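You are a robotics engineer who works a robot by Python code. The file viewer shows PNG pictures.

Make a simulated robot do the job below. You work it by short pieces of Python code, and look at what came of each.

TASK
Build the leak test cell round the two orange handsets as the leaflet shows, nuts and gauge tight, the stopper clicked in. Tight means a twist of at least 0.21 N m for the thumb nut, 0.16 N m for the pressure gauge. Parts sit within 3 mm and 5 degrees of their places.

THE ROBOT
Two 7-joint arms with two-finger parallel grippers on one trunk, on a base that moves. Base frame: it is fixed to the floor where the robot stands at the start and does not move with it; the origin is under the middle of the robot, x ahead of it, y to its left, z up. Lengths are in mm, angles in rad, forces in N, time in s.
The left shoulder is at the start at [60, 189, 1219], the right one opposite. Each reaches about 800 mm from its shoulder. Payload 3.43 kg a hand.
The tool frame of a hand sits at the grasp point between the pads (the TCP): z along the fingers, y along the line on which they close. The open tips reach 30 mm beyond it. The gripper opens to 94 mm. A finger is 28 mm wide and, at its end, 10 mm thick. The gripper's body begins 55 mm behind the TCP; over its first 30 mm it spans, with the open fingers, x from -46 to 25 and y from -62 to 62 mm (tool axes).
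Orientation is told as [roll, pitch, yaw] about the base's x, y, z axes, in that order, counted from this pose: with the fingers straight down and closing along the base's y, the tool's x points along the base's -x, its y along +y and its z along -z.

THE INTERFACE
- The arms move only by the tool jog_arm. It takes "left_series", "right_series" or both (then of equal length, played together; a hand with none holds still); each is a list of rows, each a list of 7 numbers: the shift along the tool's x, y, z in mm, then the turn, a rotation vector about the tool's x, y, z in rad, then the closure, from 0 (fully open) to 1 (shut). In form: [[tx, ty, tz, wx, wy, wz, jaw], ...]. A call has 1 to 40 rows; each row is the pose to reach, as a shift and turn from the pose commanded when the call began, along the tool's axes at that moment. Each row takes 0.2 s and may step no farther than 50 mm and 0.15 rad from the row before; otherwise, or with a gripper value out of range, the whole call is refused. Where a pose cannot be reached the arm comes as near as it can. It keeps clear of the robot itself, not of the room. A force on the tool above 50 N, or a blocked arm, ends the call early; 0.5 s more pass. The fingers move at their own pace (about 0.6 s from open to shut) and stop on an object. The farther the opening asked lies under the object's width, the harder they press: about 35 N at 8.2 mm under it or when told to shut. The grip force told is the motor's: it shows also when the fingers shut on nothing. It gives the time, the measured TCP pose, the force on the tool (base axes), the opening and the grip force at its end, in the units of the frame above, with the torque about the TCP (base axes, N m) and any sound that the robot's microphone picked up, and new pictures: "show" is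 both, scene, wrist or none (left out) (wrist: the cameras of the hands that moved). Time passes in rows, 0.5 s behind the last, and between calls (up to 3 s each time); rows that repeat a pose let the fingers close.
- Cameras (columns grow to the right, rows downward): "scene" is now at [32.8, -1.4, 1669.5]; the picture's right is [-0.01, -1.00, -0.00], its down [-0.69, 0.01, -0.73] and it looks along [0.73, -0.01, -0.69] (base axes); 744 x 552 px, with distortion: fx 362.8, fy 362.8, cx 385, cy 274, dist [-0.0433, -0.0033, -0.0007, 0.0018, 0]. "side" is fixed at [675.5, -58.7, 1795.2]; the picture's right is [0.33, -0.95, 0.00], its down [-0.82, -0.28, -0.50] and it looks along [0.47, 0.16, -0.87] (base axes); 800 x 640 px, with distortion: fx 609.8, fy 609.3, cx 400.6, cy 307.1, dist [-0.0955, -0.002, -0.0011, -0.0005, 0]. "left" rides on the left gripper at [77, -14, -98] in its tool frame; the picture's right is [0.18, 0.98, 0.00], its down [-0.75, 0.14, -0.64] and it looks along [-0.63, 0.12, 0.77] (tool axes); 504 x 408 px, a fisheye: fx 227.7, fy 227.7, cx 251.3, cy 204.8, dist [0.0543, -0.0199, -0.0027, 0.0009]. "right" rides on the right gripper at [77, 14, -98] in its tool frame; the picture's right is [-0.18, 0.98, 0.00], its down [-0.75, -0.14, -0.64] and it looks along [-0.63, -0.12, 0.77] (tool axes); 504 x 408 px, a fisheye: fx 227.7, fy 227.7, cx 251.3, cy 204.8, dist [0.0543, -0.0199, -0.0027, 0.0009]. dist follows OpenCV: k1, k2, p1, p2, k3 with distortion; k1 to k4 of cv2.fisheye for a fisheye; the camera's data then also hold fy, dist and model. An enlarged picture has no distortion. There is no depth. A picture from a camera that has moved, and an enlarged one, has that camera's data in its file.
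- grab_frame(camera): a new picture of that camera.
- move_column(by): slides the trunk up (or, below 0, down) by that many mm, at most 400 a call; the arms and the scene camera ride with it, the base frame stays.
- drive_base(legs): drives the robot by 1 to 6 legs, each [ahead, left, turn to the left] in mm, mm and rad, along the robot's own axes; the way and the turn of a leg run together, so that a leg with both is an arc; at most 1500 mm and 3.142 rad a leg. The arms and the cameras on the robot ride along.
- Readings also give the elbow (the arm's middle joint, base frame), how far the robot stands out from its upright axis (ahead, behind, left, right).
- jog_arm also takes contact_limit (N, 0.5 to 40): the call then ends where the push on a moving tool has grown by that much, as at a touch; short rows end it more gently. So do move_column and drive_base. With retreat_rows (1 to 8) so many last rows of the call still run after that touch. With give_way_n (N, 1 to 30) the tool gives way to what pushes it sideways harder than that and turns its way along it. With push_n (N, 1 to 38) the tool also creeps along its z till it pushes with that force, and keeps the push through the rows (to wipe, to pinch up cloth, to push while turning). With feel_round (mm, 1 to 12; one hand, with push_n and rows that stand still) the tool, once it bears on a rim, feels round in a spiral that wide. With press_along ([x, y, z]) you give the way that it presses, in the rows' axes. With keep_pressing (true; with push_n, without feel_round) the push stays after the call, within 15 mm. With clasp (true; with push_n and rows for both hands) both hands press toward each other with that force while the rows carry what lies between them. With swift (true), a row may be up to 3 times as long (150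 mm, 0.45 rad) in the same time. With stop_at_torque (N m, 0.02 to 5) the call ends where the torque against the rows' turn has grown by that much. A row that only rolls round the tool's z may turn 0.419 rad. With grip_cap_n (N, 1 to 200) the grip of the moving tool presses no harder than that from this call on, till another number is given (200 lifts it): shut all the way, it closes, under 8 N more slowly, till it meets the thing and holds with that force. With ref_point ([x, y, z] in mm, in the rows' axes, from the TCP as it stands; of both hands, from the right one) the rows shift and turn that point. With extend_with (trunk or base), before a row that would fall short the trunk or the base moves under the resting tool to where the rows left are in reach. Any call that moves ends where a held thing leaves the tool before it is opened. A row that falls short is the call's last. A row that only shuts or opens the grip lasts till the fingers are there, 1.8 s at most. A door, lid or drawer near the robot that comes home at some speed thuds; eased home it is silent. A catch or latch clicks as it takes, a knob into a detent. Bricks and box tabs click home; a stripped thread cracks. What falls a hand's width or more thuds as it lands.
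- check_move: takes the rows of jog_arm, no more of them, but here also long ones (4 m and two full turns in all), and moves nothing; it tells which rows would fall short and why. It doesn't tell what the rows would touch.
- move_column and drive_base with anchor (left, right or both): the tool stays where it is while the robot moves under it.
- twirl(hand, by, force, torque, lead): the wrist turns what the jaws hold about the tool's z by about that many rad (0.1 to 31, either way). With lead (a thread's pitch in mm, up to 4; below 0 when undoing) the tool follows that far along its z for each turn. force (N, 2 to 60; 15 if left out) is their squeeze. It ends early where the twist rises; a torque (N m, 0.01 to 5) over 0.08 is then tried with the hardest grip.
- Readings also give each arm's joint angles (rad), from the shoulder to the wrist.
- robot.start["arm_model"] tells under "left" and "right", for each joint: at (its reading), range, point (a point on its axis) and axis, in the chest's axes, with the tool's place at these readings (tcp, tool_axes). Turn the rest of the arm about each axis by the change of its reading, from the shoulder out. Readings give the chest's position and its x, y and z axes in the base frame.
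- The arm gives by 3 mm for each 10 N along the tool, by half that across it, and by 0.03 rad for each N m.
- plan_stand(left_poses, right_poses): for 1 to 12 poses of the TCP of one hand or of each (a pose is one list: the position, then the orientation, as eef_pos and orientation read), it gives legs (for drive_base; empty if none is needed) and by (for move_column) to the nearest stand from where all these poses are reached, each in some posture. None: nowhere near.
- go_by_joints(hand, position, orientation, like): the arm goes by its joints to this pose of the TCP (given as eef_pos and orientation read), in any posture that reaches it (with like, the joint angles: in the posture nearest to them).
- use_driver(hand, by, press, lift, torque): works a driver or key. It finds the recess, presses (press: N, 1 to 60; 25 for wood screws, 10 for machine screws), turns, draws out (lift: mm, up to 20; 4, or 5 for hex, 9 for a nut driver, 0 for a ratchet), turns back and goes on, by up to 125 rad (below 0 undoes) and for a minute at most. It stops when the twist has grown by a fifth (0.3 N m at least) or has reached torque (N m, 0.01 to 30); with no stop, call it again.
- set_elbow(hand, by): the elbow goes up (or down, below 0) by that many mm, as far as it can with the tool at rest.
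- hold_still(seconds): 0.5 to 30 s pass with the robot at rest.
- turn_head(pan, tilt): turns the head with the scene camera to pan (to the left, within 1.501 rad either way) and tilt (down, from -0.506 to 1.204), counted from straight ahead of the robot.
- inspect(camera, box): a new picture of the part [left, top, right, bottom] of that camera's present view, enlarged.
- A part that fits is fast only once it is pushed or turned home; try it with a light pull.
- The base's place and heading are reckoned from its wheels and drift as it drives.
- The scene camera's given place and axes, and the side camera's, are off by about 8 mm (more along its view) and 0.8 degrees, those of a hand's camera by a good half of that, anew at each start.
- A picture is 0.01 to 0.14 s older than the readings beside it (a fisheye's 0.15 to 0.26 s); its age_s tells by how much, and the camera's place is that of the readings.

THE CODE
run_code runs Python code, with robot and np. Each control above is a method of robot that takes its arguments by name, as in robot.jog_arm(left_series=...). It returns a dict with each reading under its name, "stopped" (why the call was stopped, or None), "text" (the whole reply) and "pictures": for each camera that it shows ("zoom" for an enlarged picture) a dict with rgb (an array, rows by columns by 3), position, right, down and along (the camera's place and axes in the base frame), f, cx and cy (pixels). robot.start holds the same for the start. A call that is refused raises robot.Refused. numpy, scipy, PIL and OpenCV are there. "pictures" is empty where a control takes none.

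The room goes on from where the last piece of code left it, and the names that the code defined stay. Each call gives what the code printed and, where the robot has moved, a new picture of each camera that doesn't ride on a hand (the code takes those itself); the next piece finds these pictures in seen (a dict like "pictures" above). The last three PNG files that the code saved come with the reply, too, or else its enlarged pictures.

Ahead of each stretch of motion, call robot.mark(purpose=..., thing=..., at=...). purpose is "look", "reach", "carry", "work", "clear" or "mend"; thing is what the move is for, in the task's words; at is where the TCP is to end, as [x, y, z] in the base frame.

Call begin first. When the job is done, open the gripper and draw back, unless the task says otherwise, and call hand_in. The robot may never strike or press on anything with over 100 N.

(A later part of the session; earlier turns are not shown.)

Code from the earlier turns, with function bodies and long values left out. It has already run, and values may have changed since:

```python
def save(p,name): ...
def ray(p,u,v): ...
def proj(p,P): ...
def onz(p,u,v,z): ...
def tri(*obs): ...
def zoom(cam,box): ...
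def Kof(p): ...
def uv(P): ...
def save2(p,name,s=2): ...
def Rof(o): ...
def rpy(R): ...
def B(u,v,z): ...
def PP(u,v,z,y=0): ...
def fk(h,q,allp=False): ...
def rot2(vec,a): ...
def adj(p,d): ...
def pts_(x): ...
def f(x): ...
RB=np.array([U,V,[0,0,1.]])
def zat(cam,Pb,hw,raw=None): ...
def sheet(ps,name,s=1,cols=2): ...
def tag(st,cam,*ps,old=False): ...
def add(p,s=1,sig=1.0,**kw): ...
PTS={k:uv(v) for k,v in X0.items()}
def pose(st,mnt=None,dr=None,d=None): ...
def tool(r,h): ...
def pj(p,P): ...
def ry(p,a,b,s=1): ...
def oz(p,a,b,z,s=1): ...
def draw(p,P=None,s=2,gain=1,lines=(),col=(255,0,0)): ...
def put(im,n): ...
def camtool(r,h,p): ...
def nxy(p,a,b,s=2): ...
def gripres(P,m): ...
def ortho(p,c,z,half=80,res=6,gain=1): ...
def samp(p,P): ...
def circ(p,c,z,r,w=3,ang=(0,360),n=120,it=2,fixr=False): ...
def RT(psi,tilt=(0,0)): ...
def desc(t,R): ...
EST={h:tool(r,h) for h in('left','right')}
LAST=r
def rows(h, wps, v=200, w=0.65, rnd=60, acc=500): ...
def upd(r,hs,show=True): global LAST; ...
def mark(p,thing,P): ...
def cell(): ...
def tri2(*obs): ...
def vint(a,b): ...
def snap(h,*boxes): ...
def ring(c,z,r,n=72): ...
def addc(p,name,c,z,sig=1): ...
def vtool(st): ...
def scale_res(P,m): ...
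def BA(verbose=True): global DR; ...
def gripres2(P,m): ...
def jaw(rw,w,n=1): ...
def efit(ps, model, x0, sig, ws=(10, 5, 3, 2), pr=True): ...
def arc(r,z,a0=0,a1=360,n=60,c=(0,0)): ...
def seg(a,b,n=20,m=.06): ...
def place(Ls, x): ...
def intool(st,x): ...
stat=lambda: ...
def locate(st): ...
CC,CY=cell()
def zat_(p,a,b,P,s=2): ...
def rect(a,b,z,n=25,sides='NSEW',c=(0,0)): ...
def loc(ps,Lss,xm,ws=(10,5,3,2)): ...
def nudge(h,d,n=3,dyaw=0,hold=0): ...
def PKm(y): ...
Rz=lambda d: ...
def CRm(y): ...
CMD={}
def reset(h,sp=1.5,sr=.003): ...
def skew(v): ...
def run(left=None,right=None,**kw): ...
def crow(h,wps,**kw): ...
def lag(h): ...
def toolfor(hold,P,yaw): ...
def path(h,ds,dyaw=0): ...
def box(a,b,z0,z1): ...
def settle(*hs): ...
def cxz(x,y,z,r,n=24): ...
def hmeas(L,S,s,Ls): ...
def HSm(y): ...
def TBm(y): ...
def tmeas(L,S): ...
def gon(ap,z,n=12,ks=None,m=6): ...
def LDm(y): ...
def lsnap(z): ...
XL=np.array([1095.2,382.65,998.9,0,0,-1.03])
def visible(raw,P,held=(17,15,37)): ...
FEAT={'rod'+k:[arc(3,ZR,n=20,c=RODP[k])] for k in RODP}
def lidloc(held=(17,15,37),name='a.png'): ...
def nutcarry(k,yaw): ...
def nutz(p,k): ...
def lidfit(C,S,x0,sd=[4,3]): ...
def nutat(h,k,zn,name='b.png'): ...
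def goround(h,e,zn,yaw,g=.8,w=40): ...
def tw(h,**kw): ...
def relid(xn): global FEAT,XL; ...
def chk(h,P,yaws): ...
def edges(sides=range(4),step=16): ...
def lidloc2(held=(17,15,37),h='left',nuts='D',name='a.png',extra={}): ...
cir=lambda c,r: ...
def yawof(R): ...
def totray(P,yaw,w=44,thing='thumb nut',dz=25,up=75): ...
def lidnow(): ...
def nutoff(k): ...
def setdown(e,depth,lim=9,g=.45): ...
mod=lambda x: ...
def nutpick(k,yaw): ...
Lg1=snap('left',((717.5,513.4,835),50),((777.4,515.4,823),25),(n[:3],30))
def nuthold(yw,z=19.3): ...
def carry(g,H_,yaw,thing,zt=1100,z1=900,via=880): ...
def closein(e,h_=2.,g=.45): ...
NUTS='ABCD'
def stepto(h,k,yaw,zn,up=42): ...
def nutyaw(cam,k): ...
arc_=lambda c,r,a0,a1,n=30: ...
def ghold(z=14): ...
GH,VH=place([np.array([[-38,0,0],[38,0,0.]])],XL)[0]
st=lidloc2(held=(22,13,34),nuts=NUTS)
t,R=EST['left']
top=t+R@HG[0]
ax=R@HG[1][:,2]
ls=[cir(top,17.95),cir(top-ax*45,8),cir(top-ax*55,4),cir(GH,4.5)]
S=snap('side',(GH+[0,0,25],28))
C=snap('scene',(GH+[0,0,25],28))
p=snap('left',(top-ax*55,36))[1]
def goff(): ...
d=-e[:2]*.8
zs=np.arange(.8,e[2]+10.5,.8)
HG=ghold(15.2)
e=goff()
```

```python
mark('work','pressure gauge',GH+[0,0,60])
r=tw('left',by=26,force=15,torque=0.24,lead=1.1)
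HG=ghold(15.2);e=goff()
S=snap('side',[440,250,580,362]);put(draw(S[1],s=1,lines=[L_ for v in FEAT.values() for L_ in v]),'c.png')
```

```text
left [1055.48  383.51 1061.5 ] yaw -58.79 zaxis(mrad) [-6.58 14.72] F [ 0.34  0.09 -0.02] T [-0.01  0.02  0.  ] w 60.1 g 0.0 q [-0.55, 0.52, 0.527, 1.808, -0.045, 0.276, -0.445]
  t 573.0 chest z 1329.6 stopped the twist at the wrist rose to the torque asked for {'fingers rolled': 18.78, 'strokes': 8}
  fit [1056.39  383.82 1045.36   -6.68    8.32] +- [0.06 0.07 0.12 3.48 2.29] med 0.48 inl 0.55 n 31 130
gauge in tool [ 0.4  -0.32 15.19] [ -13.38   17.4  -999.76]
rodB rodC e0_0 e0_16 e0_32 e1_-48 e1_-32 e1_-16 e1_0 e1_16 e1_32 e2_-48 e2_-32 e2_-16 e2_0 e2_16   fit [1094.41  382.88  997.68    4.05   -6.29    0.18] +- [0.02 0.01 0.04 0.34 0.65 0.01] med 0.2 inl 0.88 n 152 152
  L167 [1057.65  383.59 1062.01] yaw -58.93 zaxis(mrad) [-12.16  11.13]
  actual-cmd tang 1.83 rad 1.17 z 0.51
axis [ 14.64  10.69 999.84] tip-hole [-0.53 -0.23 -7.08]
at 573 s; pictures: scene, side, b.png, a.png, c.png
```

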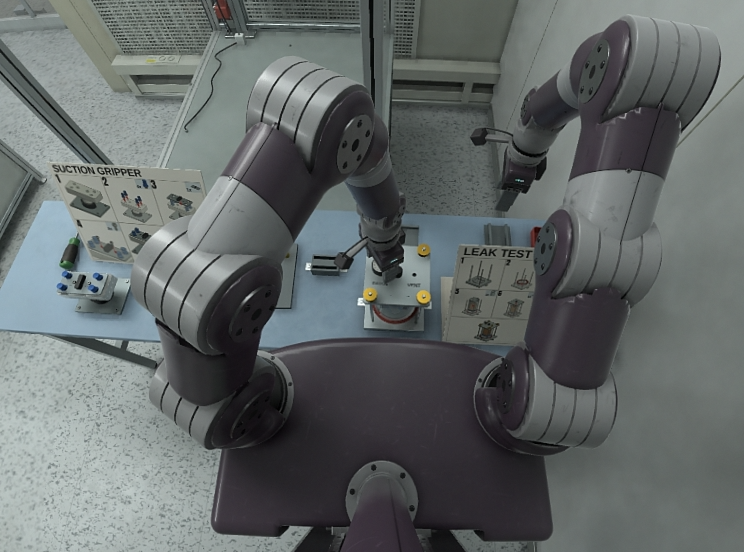

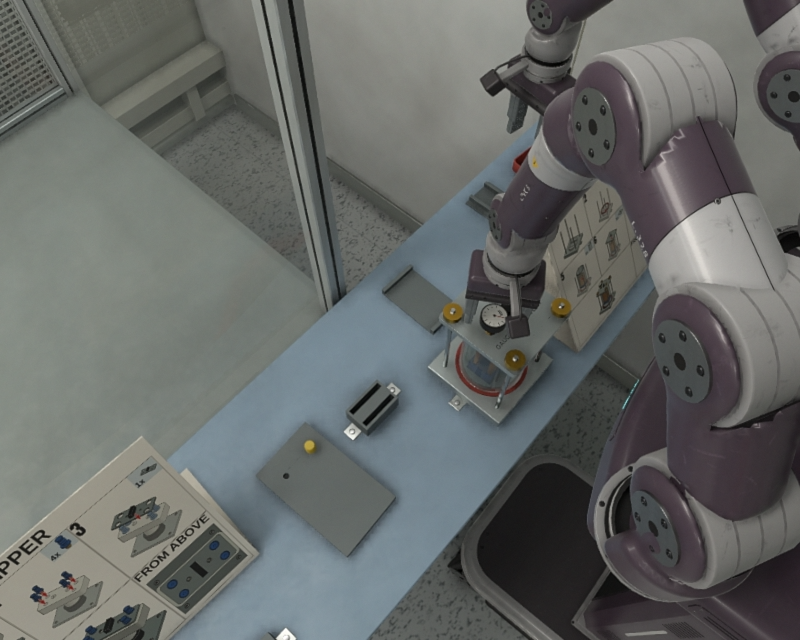

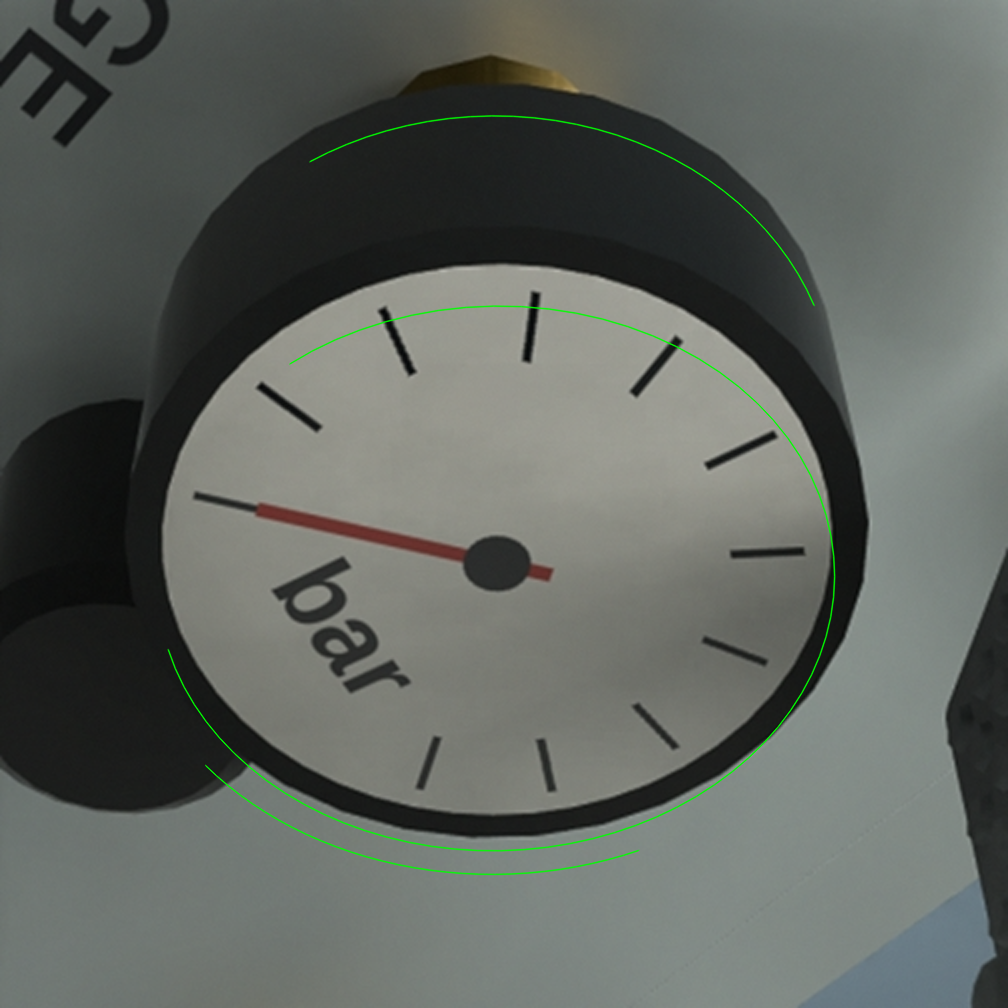

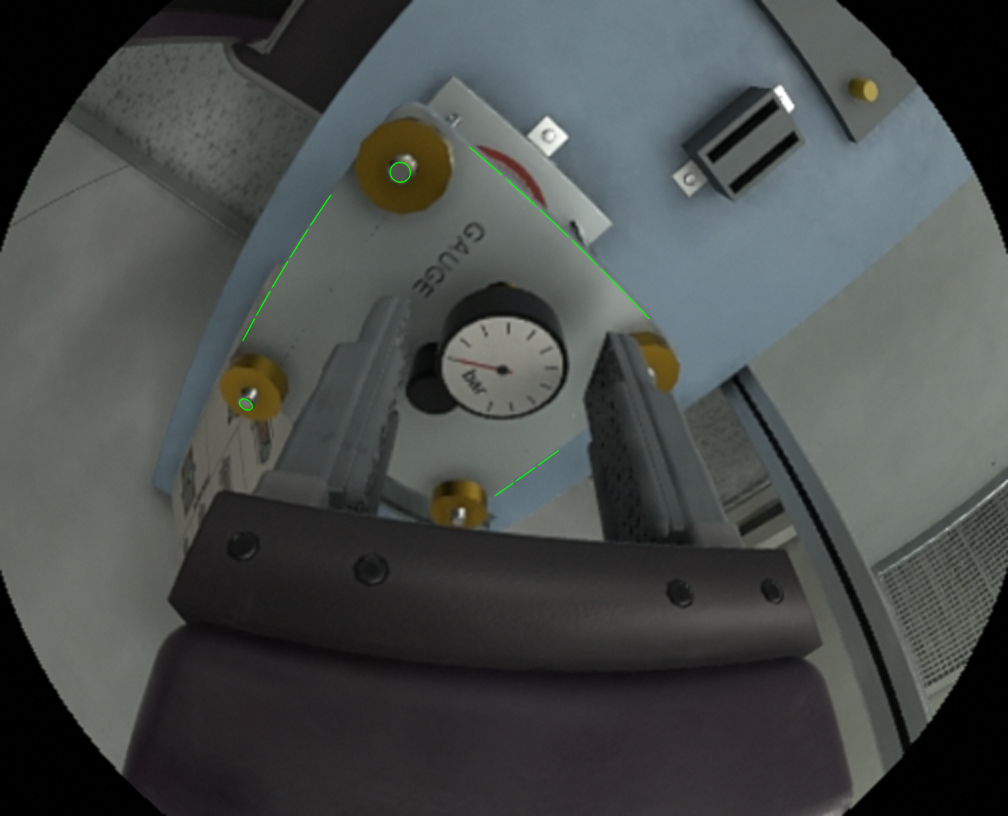

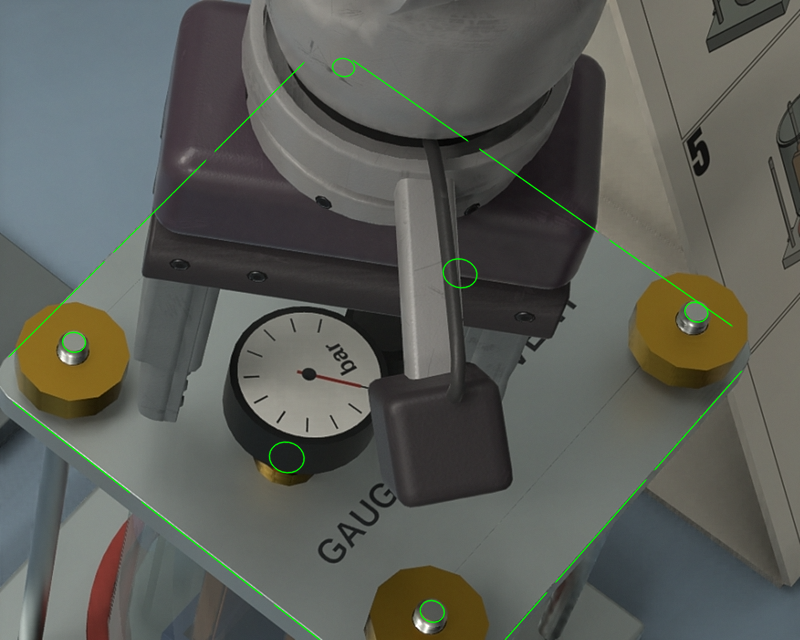

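```python
HG=ghold(19);e=goff()
p=Lg1[2];S0=np.array(PTS['stop']);S=snap('side',(S0,20))[1];C=snap('scene',(S0,20))[1]
xs=efit([S,C],lambda x:[[cir(x[:3],x[3])]]*2,[*S0,7.3],[1,1,1,1],ws=(4,3,2))
ac=np.degrees(np.arctan2(*(pose(p['st'])[0]-S0)[1::-1]))
xs2=efit([p],lambda x:[[cir(x[:3],xs[3])]],xs[:3],[2,2,1],ws=(14,8,4,2))
xs3=efit([p],lambda x:[[arc_(xs2-[0,0,x[1]],x[0],ac-80,ac+80)]],[8.7,19],[1,3],ws=(14,8,4,2))
put(np.hstack([draw(p,s=1,lines=[cir(xs2,xs[3]),cir(xs2-[0,0,xs3[1]],xs3[0])]),draw(S,s=1,lines=[cir(xs[:3],xs[3])])[:504]]),'c.png')
```

```text
fit [1055.91  383.46 1042.55    2.23    0.71] +- [0.02 0.02 0.04 1.33 1.07] med 0.19 inl 0.98 n 130 130
gauge in tool [ 1.   -0.42 18.  ] [  -2.26   13.73 -999.9 ]
rodB rodC e0_0 e0_16 e0_32 e1_-48 e1_-32 e1_-16 e1_0 e1_16 e1_32 e2_-48 e2_-32 e2_-16 e2_0 e2_16   fit [1094.11  382.92  997.82    1.45   -7.12    0.11] +- [0.02 0.01 0.05 0.41 1.04 0.02] med 0.14 inl 0.81 n 152 152
  L170 [1057.99  383.33 1061.89] yaw -58.87 zaxis(mrad) [-12.99  13.71]
  actual-cmd tang 2.25 rad 1.12 z 0.39
axis [  7.83  -0.79 999.97] tip-hole [ -0.32  -0.18 -10.01]
  fit [777.5  516.01 829.63   7.49] +- [0.02 0.05 0.14 0.01] med 0.19 inl 0.83 n 53 80
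  fit [776.64 516.2  829.99] +- [0.05 0.15 0.18] med 0.18 inl 0.9 n 40 40
  fit [ 8.99 19.  ] +- [0.03 0.05] med 0.11 inl 1.0 n 30 30
at 573 s; pictures: b.png, a.png, c.png
```

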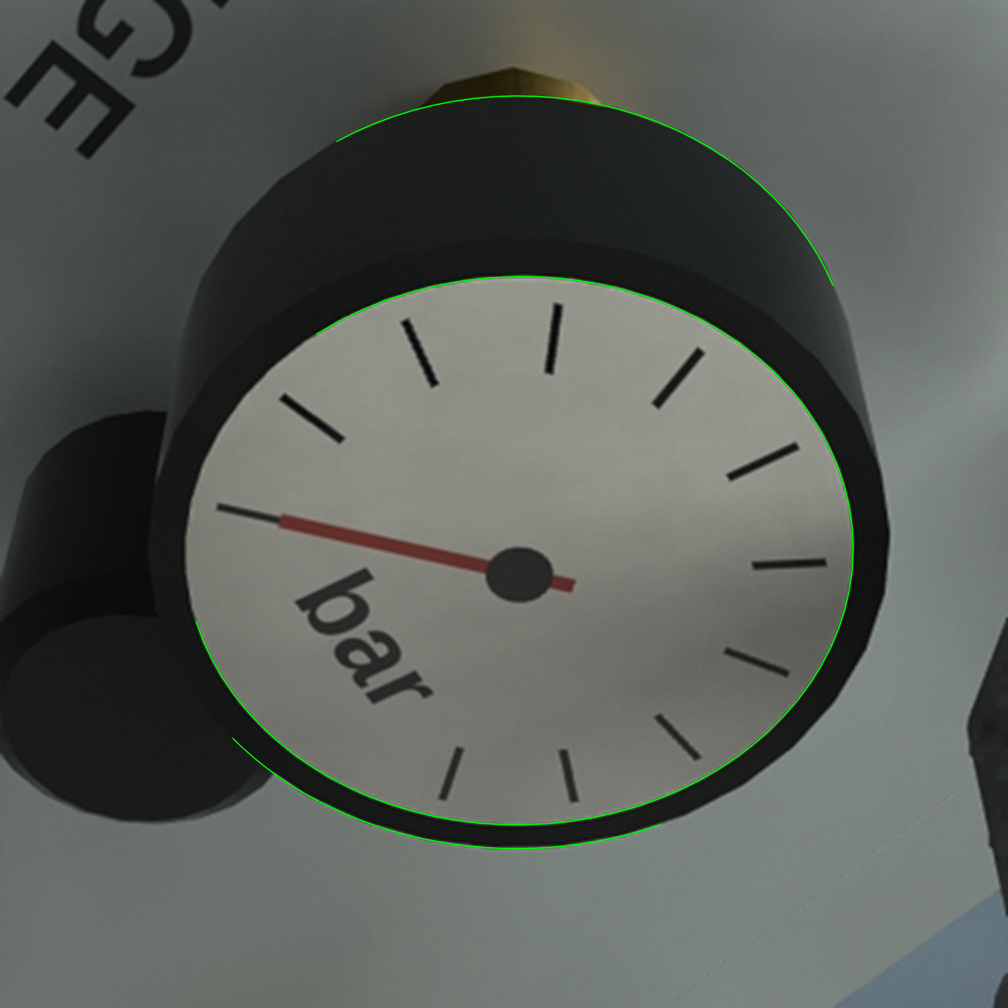

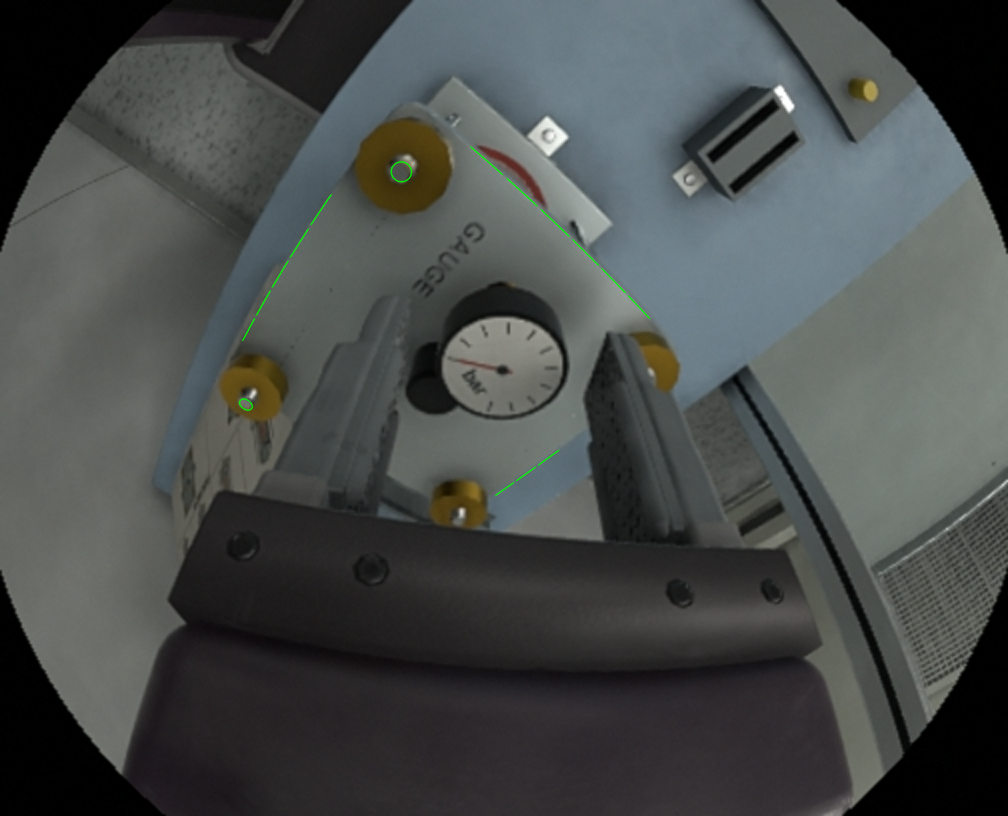

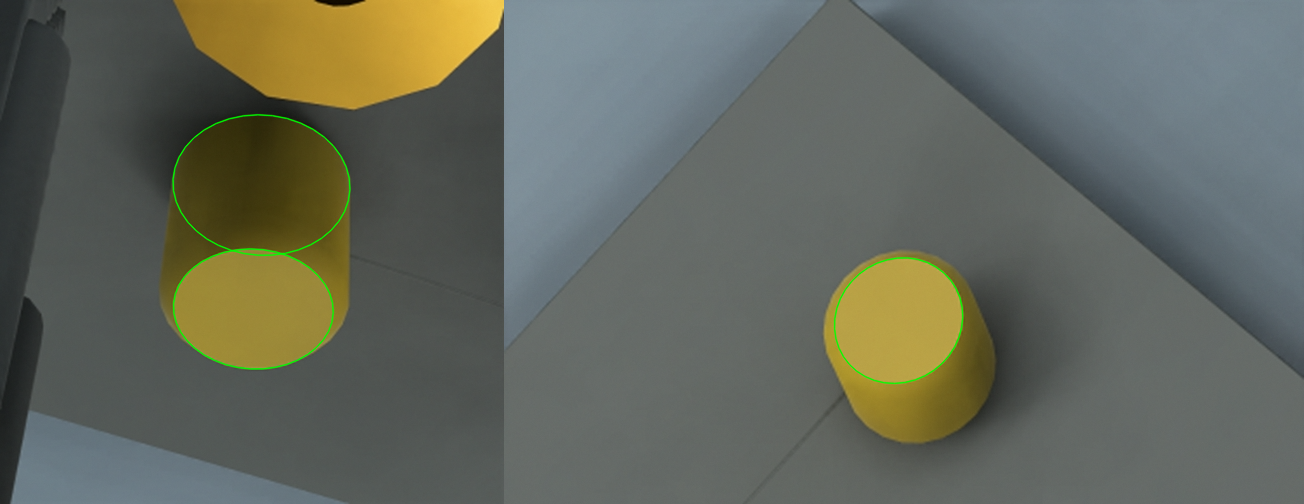

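```python
S0=np.array([777.3,515.8,830.5]);totray(S0+[0,0,18+24],20,w=36,thing='stopper',dz=24,up=60)
def sfit(c,sig,ws=(24,12,6,3,2),held=False):
    p=snap('left',(c+[0,0,-8],34))[1];t,R=vtool(p['st']);ac=np.degrees(np.arctan2(*(pose(p['st'])[0]-c)[1::-1]))
    if held: c=t+R@held[0]
    M_=([arc_((0,0,0),7.5,ac-220,ac+35,40)] if held else [cir((0,0,0),7.5)])+[arc_((0,0,-19),9,ac-70,ac+(45 if held else 70))]
    x=efit([p],lambda x:[place(M_,[*x,0])],[*c,0,0],sig,ws=ws);put(draw(p,lines=place(M_,[*x,0])),'b.png')
    H_=intool(p['st'],[*x,0]);print('stopper in tool',H_[0],H_[1][:,2]*1000);return x[:3]-t,H_
d,_=sfit(S0,[3,3,1,.5,.5]);d=d+[0,0,18];print(d);assert np.linalg.norm(d[:2])<6 and -28<d[2]<-20
t0=CMD['left'][0];m=np.linalg.norm(d[:2]);g=max(.5,(m-1.)/m)
rw=crow('left',[(t0+[d[0]*g,d[1]*g,d[2]*.4],RT(20),None),(t0+d*[g,g,1],None,29)],v=50,rnd=5)
r=run(left=jaw(jaw(rw,23),0,2));assert 14<r['left_grip_width']<20
t,R=EST['left'];_,HS=sfit(t+R@[0,0,18],[2,2,2,8,8],held=[np.array([0,0,18.])])
```

```text
15 every row is in reach
left [777.24 517.21 873.3 ] yaw 19.88 zaxis(mrad) [4.96 3.92] F [ 0.55 -0.53  0.4 ] T [0.01 0.02 0.01] w 36.5 g 0.1 q [0.227, 1.316, 0.375, 1.056, 0.019, 0.389, 0.089]
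  t 576.9 chest z 1329.7 stopped None {"left joints allow a turn about the tool's z of": [2.967, -2.793]}
  cmd left [777.53 516.88 872.98] yaw 19.93 zaxis(mrad) [1.97 2.28] innov [-0.06  1.41  0.8   3.93 -4.96 -2.17]
  fit [777.48 514.16 831.88   0.09   0.27] +- [0.04 0.07 0.16 0.48 0.48] med 0.36 inl 0.7 n 70 70
stopper in tool [ 1.86  1.46 41.22] [  -1.02   -5.38 -999.98]
[ -0.55  -2.13 -23.23]
left [778.1  513.56 848.4 ] yaw 19.82 zaxis(mrad) [-3.42 -2.3 ] F [-0.34 -0.43 -0.51] T [-0.02  0.04 -0.01] w 16.1 g 34.8 q [0.222, 1.401, 0.358, 0.99, -0.005, 0.391, 0.117]
  t 579.4 chest z 1329.7 stopped None {"left joints allow a turn about the tool's z of": [2.967, -2.793]}
  cmd left [777.49 514.99 849.21] yaw 19.95 zaxis(mrad) [-0.82 -1.1 ] innov [ 0.87 -2.16 -1.35 -2.3   3.42 -3.17]
  fit [777.08 515.23 831.61  -5.7   -0.38] +- [0.04 0.06 0.1  1.11 1.48] med 0.2 inl 0.96 n 69 70
stopper in tool [-2.1  -0.24 17.98] [   -0.99     1.86 -1000.  ]
at 579 s; pictures: scene, side, b.png
```

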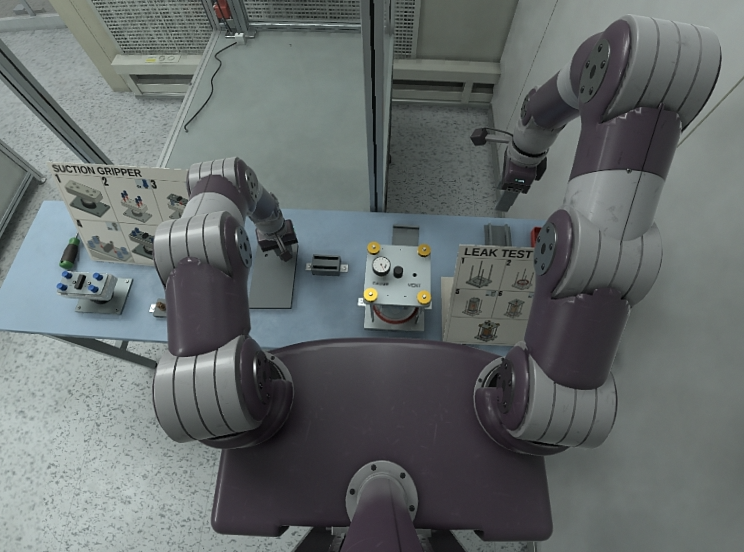

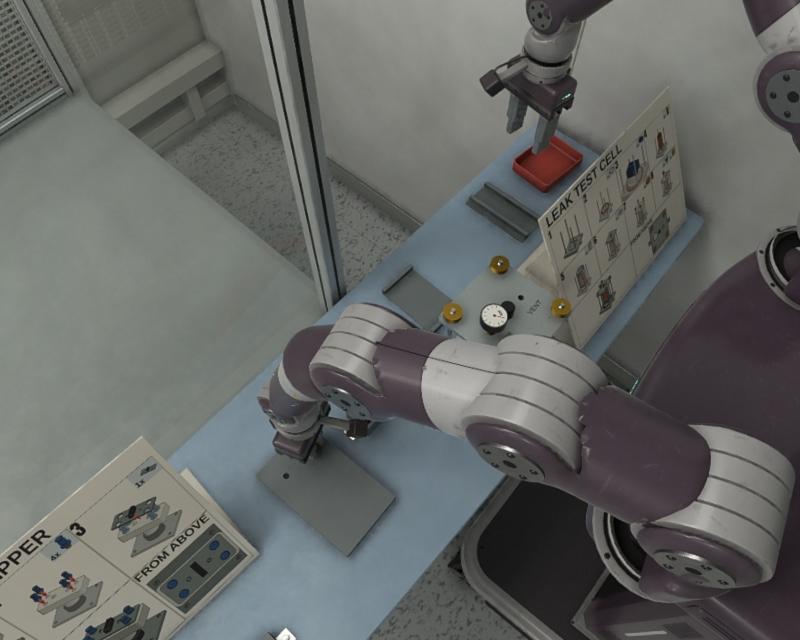

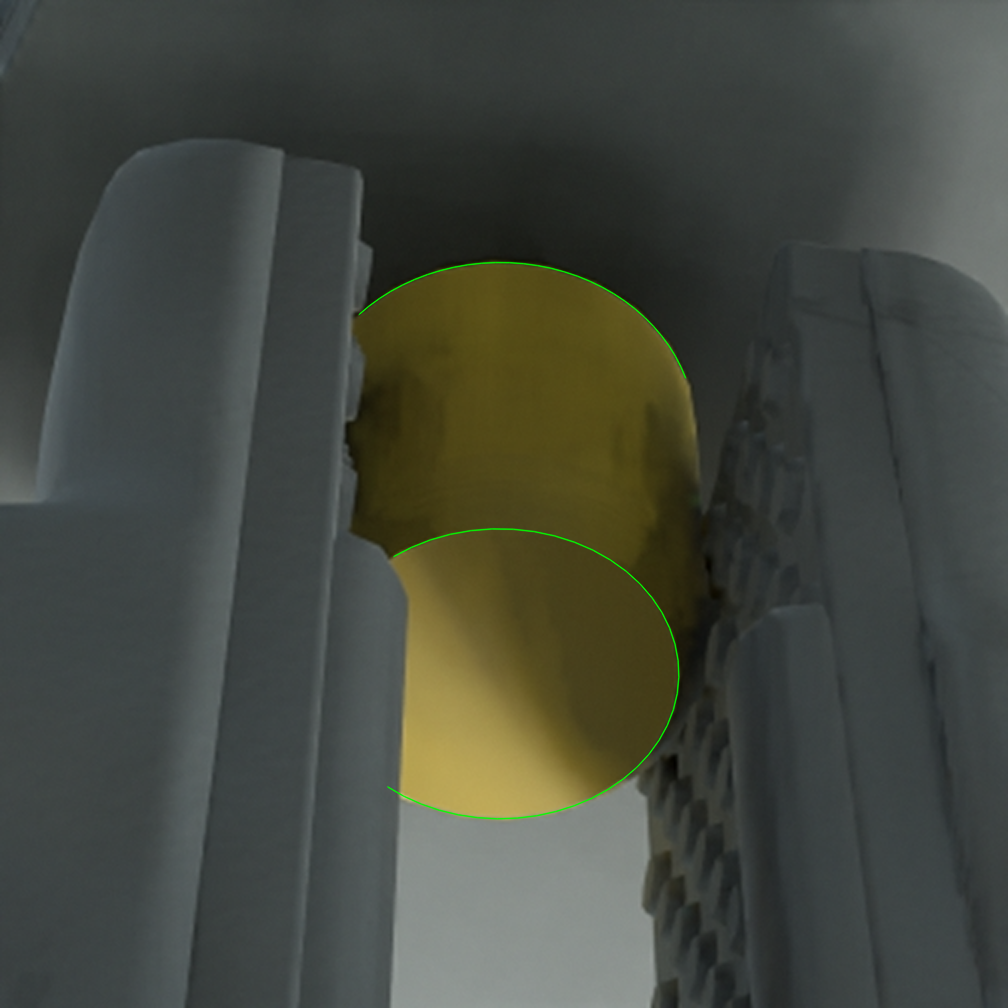

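```python
carry(VH+[0,0,14+29],HS[0],80,'stopper',zt=1125,z1=910)
t,R=EST['left'];_,HS=sfit(t+R@HS[0],[2,2,2,8,8],held=HS)
def soff(show=True):
    global FEAT
    F0=FEAT;FEAT={k:v for k,v in F0.items() if k!='G'}
    try: st=lidloc2(held=(12,16,50),nuts=NUTS)
    finally: FEAT=F0
    t,R=EST['left'];top=t+R@HS[0];ax=R@HS[1][:,2];e=top-ax*29-VH;print('axis',ax*1000,'tip-hole',e)
    ls=[cir(top,7.5),cir(top-ax*19,9),cir(top-ax*29,4),cir(VH,4.5)]
    S=snap('side',(VH+[0,0,18],22));C=snap('scene',((CC[0],CC[1],1000),62),(VH+[0,0,18],20))
    put(np.hstack([draw(S[1],s=1,lines=ls)[:552],draw(C[2],s=1,lines=ls)]),'c.png')
    p=snap('left',(top-ax*22,32))[1];p['st']=st;put(draw(p,lines=ls),'b.png');return e
e=soff()
```

```text
18 every row is in reach
left [1136.43  381.97 1060.6 ] yaw 79.81 zaxis(mrad) [3.13 0.45] F [ 0.41 -0.48  0.7 ] T [-0.04  0.05  0.03] w 16.2 g 34.7 q [-0.721, 0.611, 0.499, 1.618, -0.002, 0.41, 2.103]
  t 584.0 chest z 1329.2 stopped None {"left joints allow a turn about the tool's z of": [5.061, -0.873]}
  cmd left [1135.27  380.83 1060.27] yaw 79.98 zaxis(mrad) [ 0.79 -0.11] innov [ 1.42  1.44  0.72  0.46 -3.13 -3.36]
  fit [1134.33  381.95 1041.27    3.09   -2.48] +- [0.07 0.01 0.11 1.37 1.23] med 0.19 inl 0.96 n 69 70
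stopper in tool [-1.98 -0.15 17.75] [   -0.43     0.01 -1000.  ]
rodA rodB e0_-48 e0_-32 e0_-16 e0_0 e0_16 e2_-32 e2_-16 e2_0 e2_16 e3_-64 e3_-48 e3_-32 e3_-16 e3_0 e3_16 e3_32   fit [1094.52  382.26  998.14   -1.06    2.46    0.01] +- [0.02 0.02 0.02 0.61 0.65 0.01] med 0.17 inl 0.79 n 167 168
  L176 [1136.54  381.1  1059.89] yaw 79.91 zaxis(mrad) [4.51 4.21]
  actual-cmd tang 0.79 rad 1.04 z -0.38
axis [ -4.93  -4.15 999.98] tip-hole [ 1.85  0.65 14.23]
at 585 s; pictures: scene, side, a.png, c.png, b.png
```

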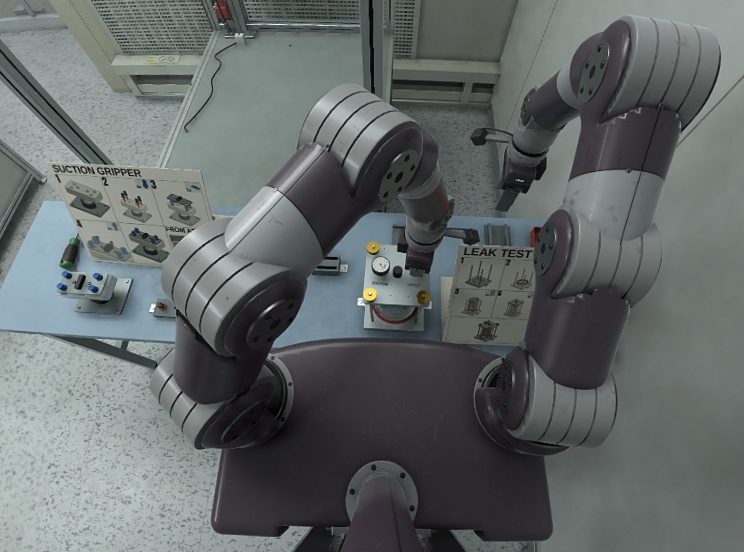

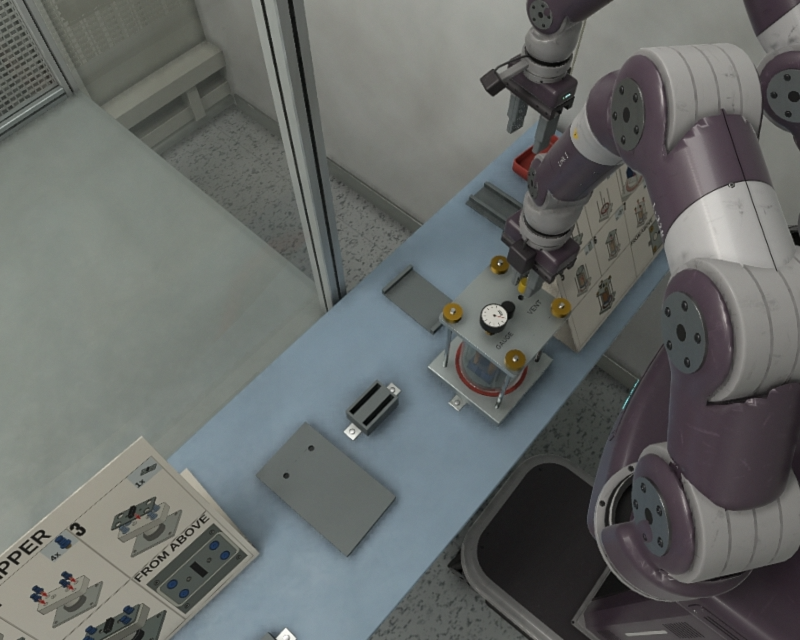

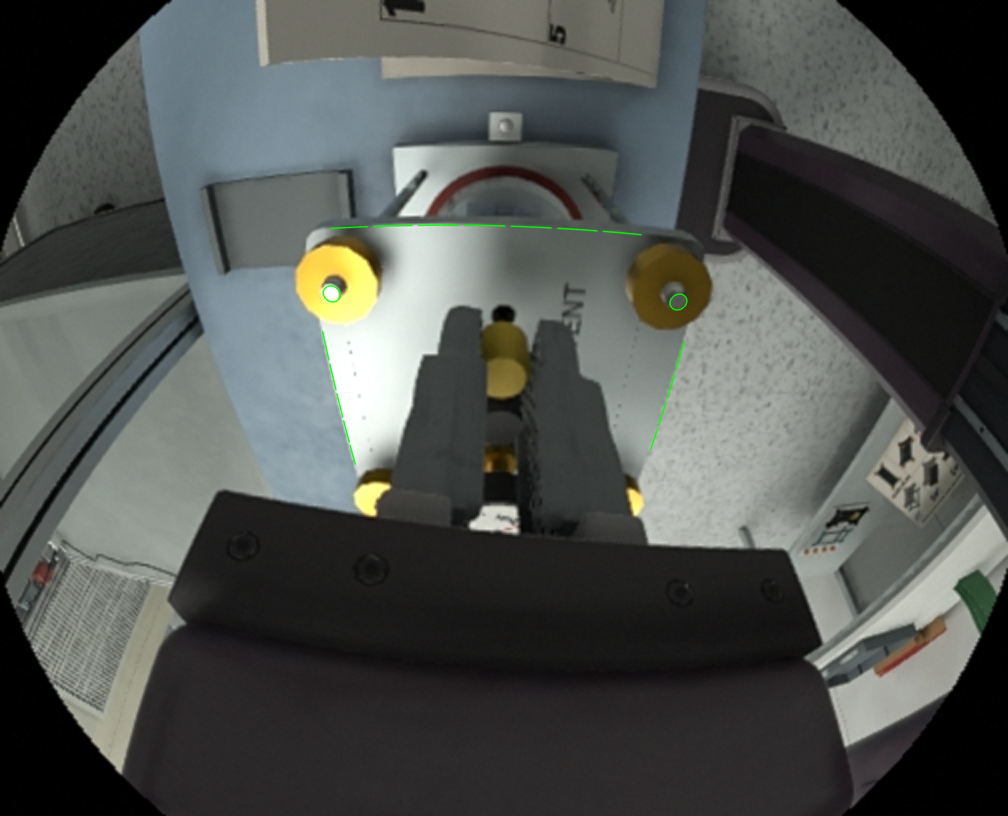

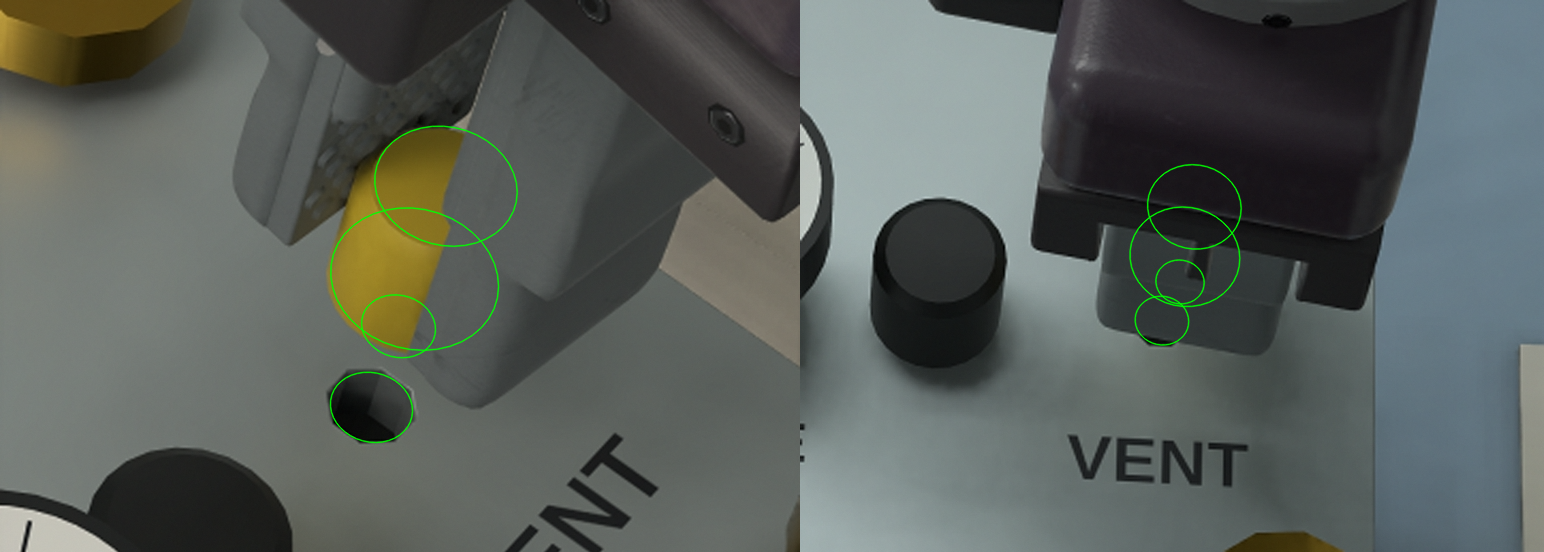

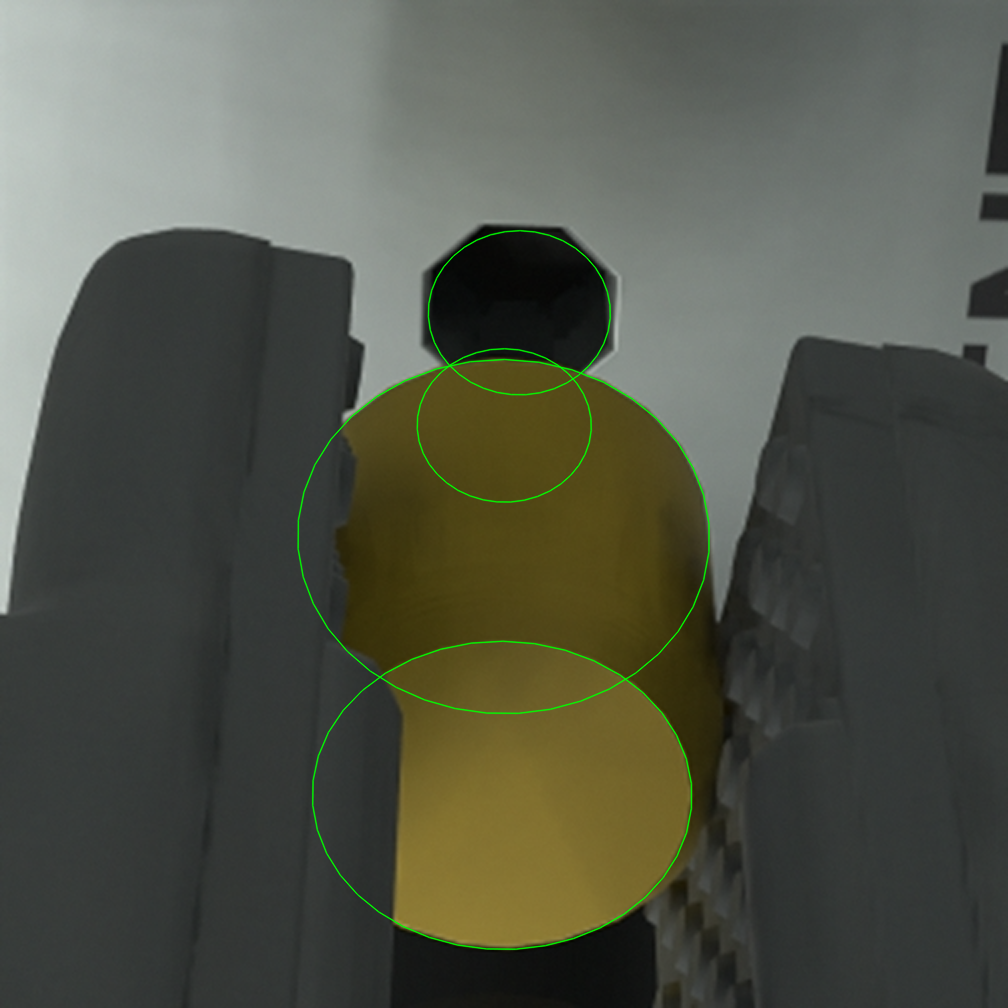

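```python
closein(e-[.25,0,0],1.5);e=soff()-[.25,0,0];assert np.linalg.norm(e[:2])<3 and e[2]>-.5
d=-e[:2]*.8;zs=np.arange(.9,e[2]+11,.9)
r=run(left=path('left',[(*(d*.7),-.1)]+[(*d,-z) for z in zs]),contact_limit=10);settle('left');print(RB@LAST['left_mean force'],{k:v for k,v in LAST.items() if k not in robot.start})
t,R=EST['left'];_,HS=sfit(t+R@HS[0],[2,2,2,20,20],held=HS);e=soff()
```

```text
left [1135.29  382.36 1046.8 ] yaw 79.81 zaxis(mrad) [3.13 0.45] F [-0.32 -0.02 -0.3 ] T [-0.02 -0.01  0.  ] w 16.2 g 35.2 q [-0.719, 0.641, 0.51, 1.602, -0.002, 0.384, 2.103]
  t 585.6 chest z 1329.2 stopped None {"left joints allow a turn about the tool's z of": [5.061, -0.873]}
  cmd left [1134.67  380.86 1047.39] yaw 79.96 zaxis(mrad) [ 0.97 -0.02] innov [ 0.75  1.83 -0.74  0.57 -2.34 -2.95]
rodA rodB e0_-32 e0_-16 e0_0 e0_16 e2_-32 e2_-16 e2_0 e2_16 e3_-64 e3_-48 e3_-32 e3_-16 e3_0 e3_16 e3_32   fit [1094.35  383.16  997.89   -4.62    3.8     0.02] +- [0.02 0.02 0.02 0.55 0.62 0.01] med 0.27 inl 0.8 n 159 160
  L180 [1135.54  380.84 1047.59] yaw 79.89 zaxis(mrad) [5.82 6.23]
  actual-cmd tang 0.67 rad 0.55 z 0.21
axis [ -6.24  -6.17 999.96] tip-hole [0.91 0.49 1.94]
left [1134.49  381.17 1035.9 ] yaw 79.81 zaxis(mrad) [3.13 0.45] F [-0.8  0.1  5.2] T [-0.03  0.04 -0.02] w 16.2 g 34.9 q [-0.721, 0.668, 0.518, 1.587, -0.002, 0.365, 2.103]
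  t 589.4 chest z 1330.1 stopped None {"left joints allow a turn about the tool's z of": [5.061, -0.873], 'heard': 'snap'}
  cmd left [1134.17  380.55 1035.06] yaw 79.94 zaxis(mrad) [ 1.43 -0.02] innov [ 0.34  0.7   1.11  0.48 -2.16 -2.65]
[-1.77  0.54  5.62] {'left_mean force': [-1.43, 1.18, 5.62], 'right_mean force': [0.12, -0.02, -0.05]}
  fit [1131.22  379.44 1017.39    0.55   -0.13] +- [0.07 0.01 0.1  1.39 1.26] med 0.2 inl 0.96 n 69 70
stopper in tool [-1.97 -0.01 17.75] [    0.3     -1.14 -1000.  ]
rodA rodB e0_-32 e0_-16 e0_0 e2_-32 e2_-16 e2_0 e2_16 e3_-64 e3_-48 e3_-32 e3_-16 e3_0 e3_16 e3_32   fit [1093.05  380.21  997.99   -0.04    1.      0.1 ] +- [0.02 0.02 0.02 0.46 0.56 0.01] med 0.26 inl 0.71 n 152 152
  L185 [1135.06  380.81 1036.09] yaw 79.90 zaxis(mrad) [1.63 1.65]
  actual-cmd tang 0.50 rad 0.78 z 1.02
axis [  -1.13   -0.58 1000.  ] tip-hole [ 0.2   0.07 -9.56]
at 590 s; pictures: scene, side, a.png, c.png, b.png
```

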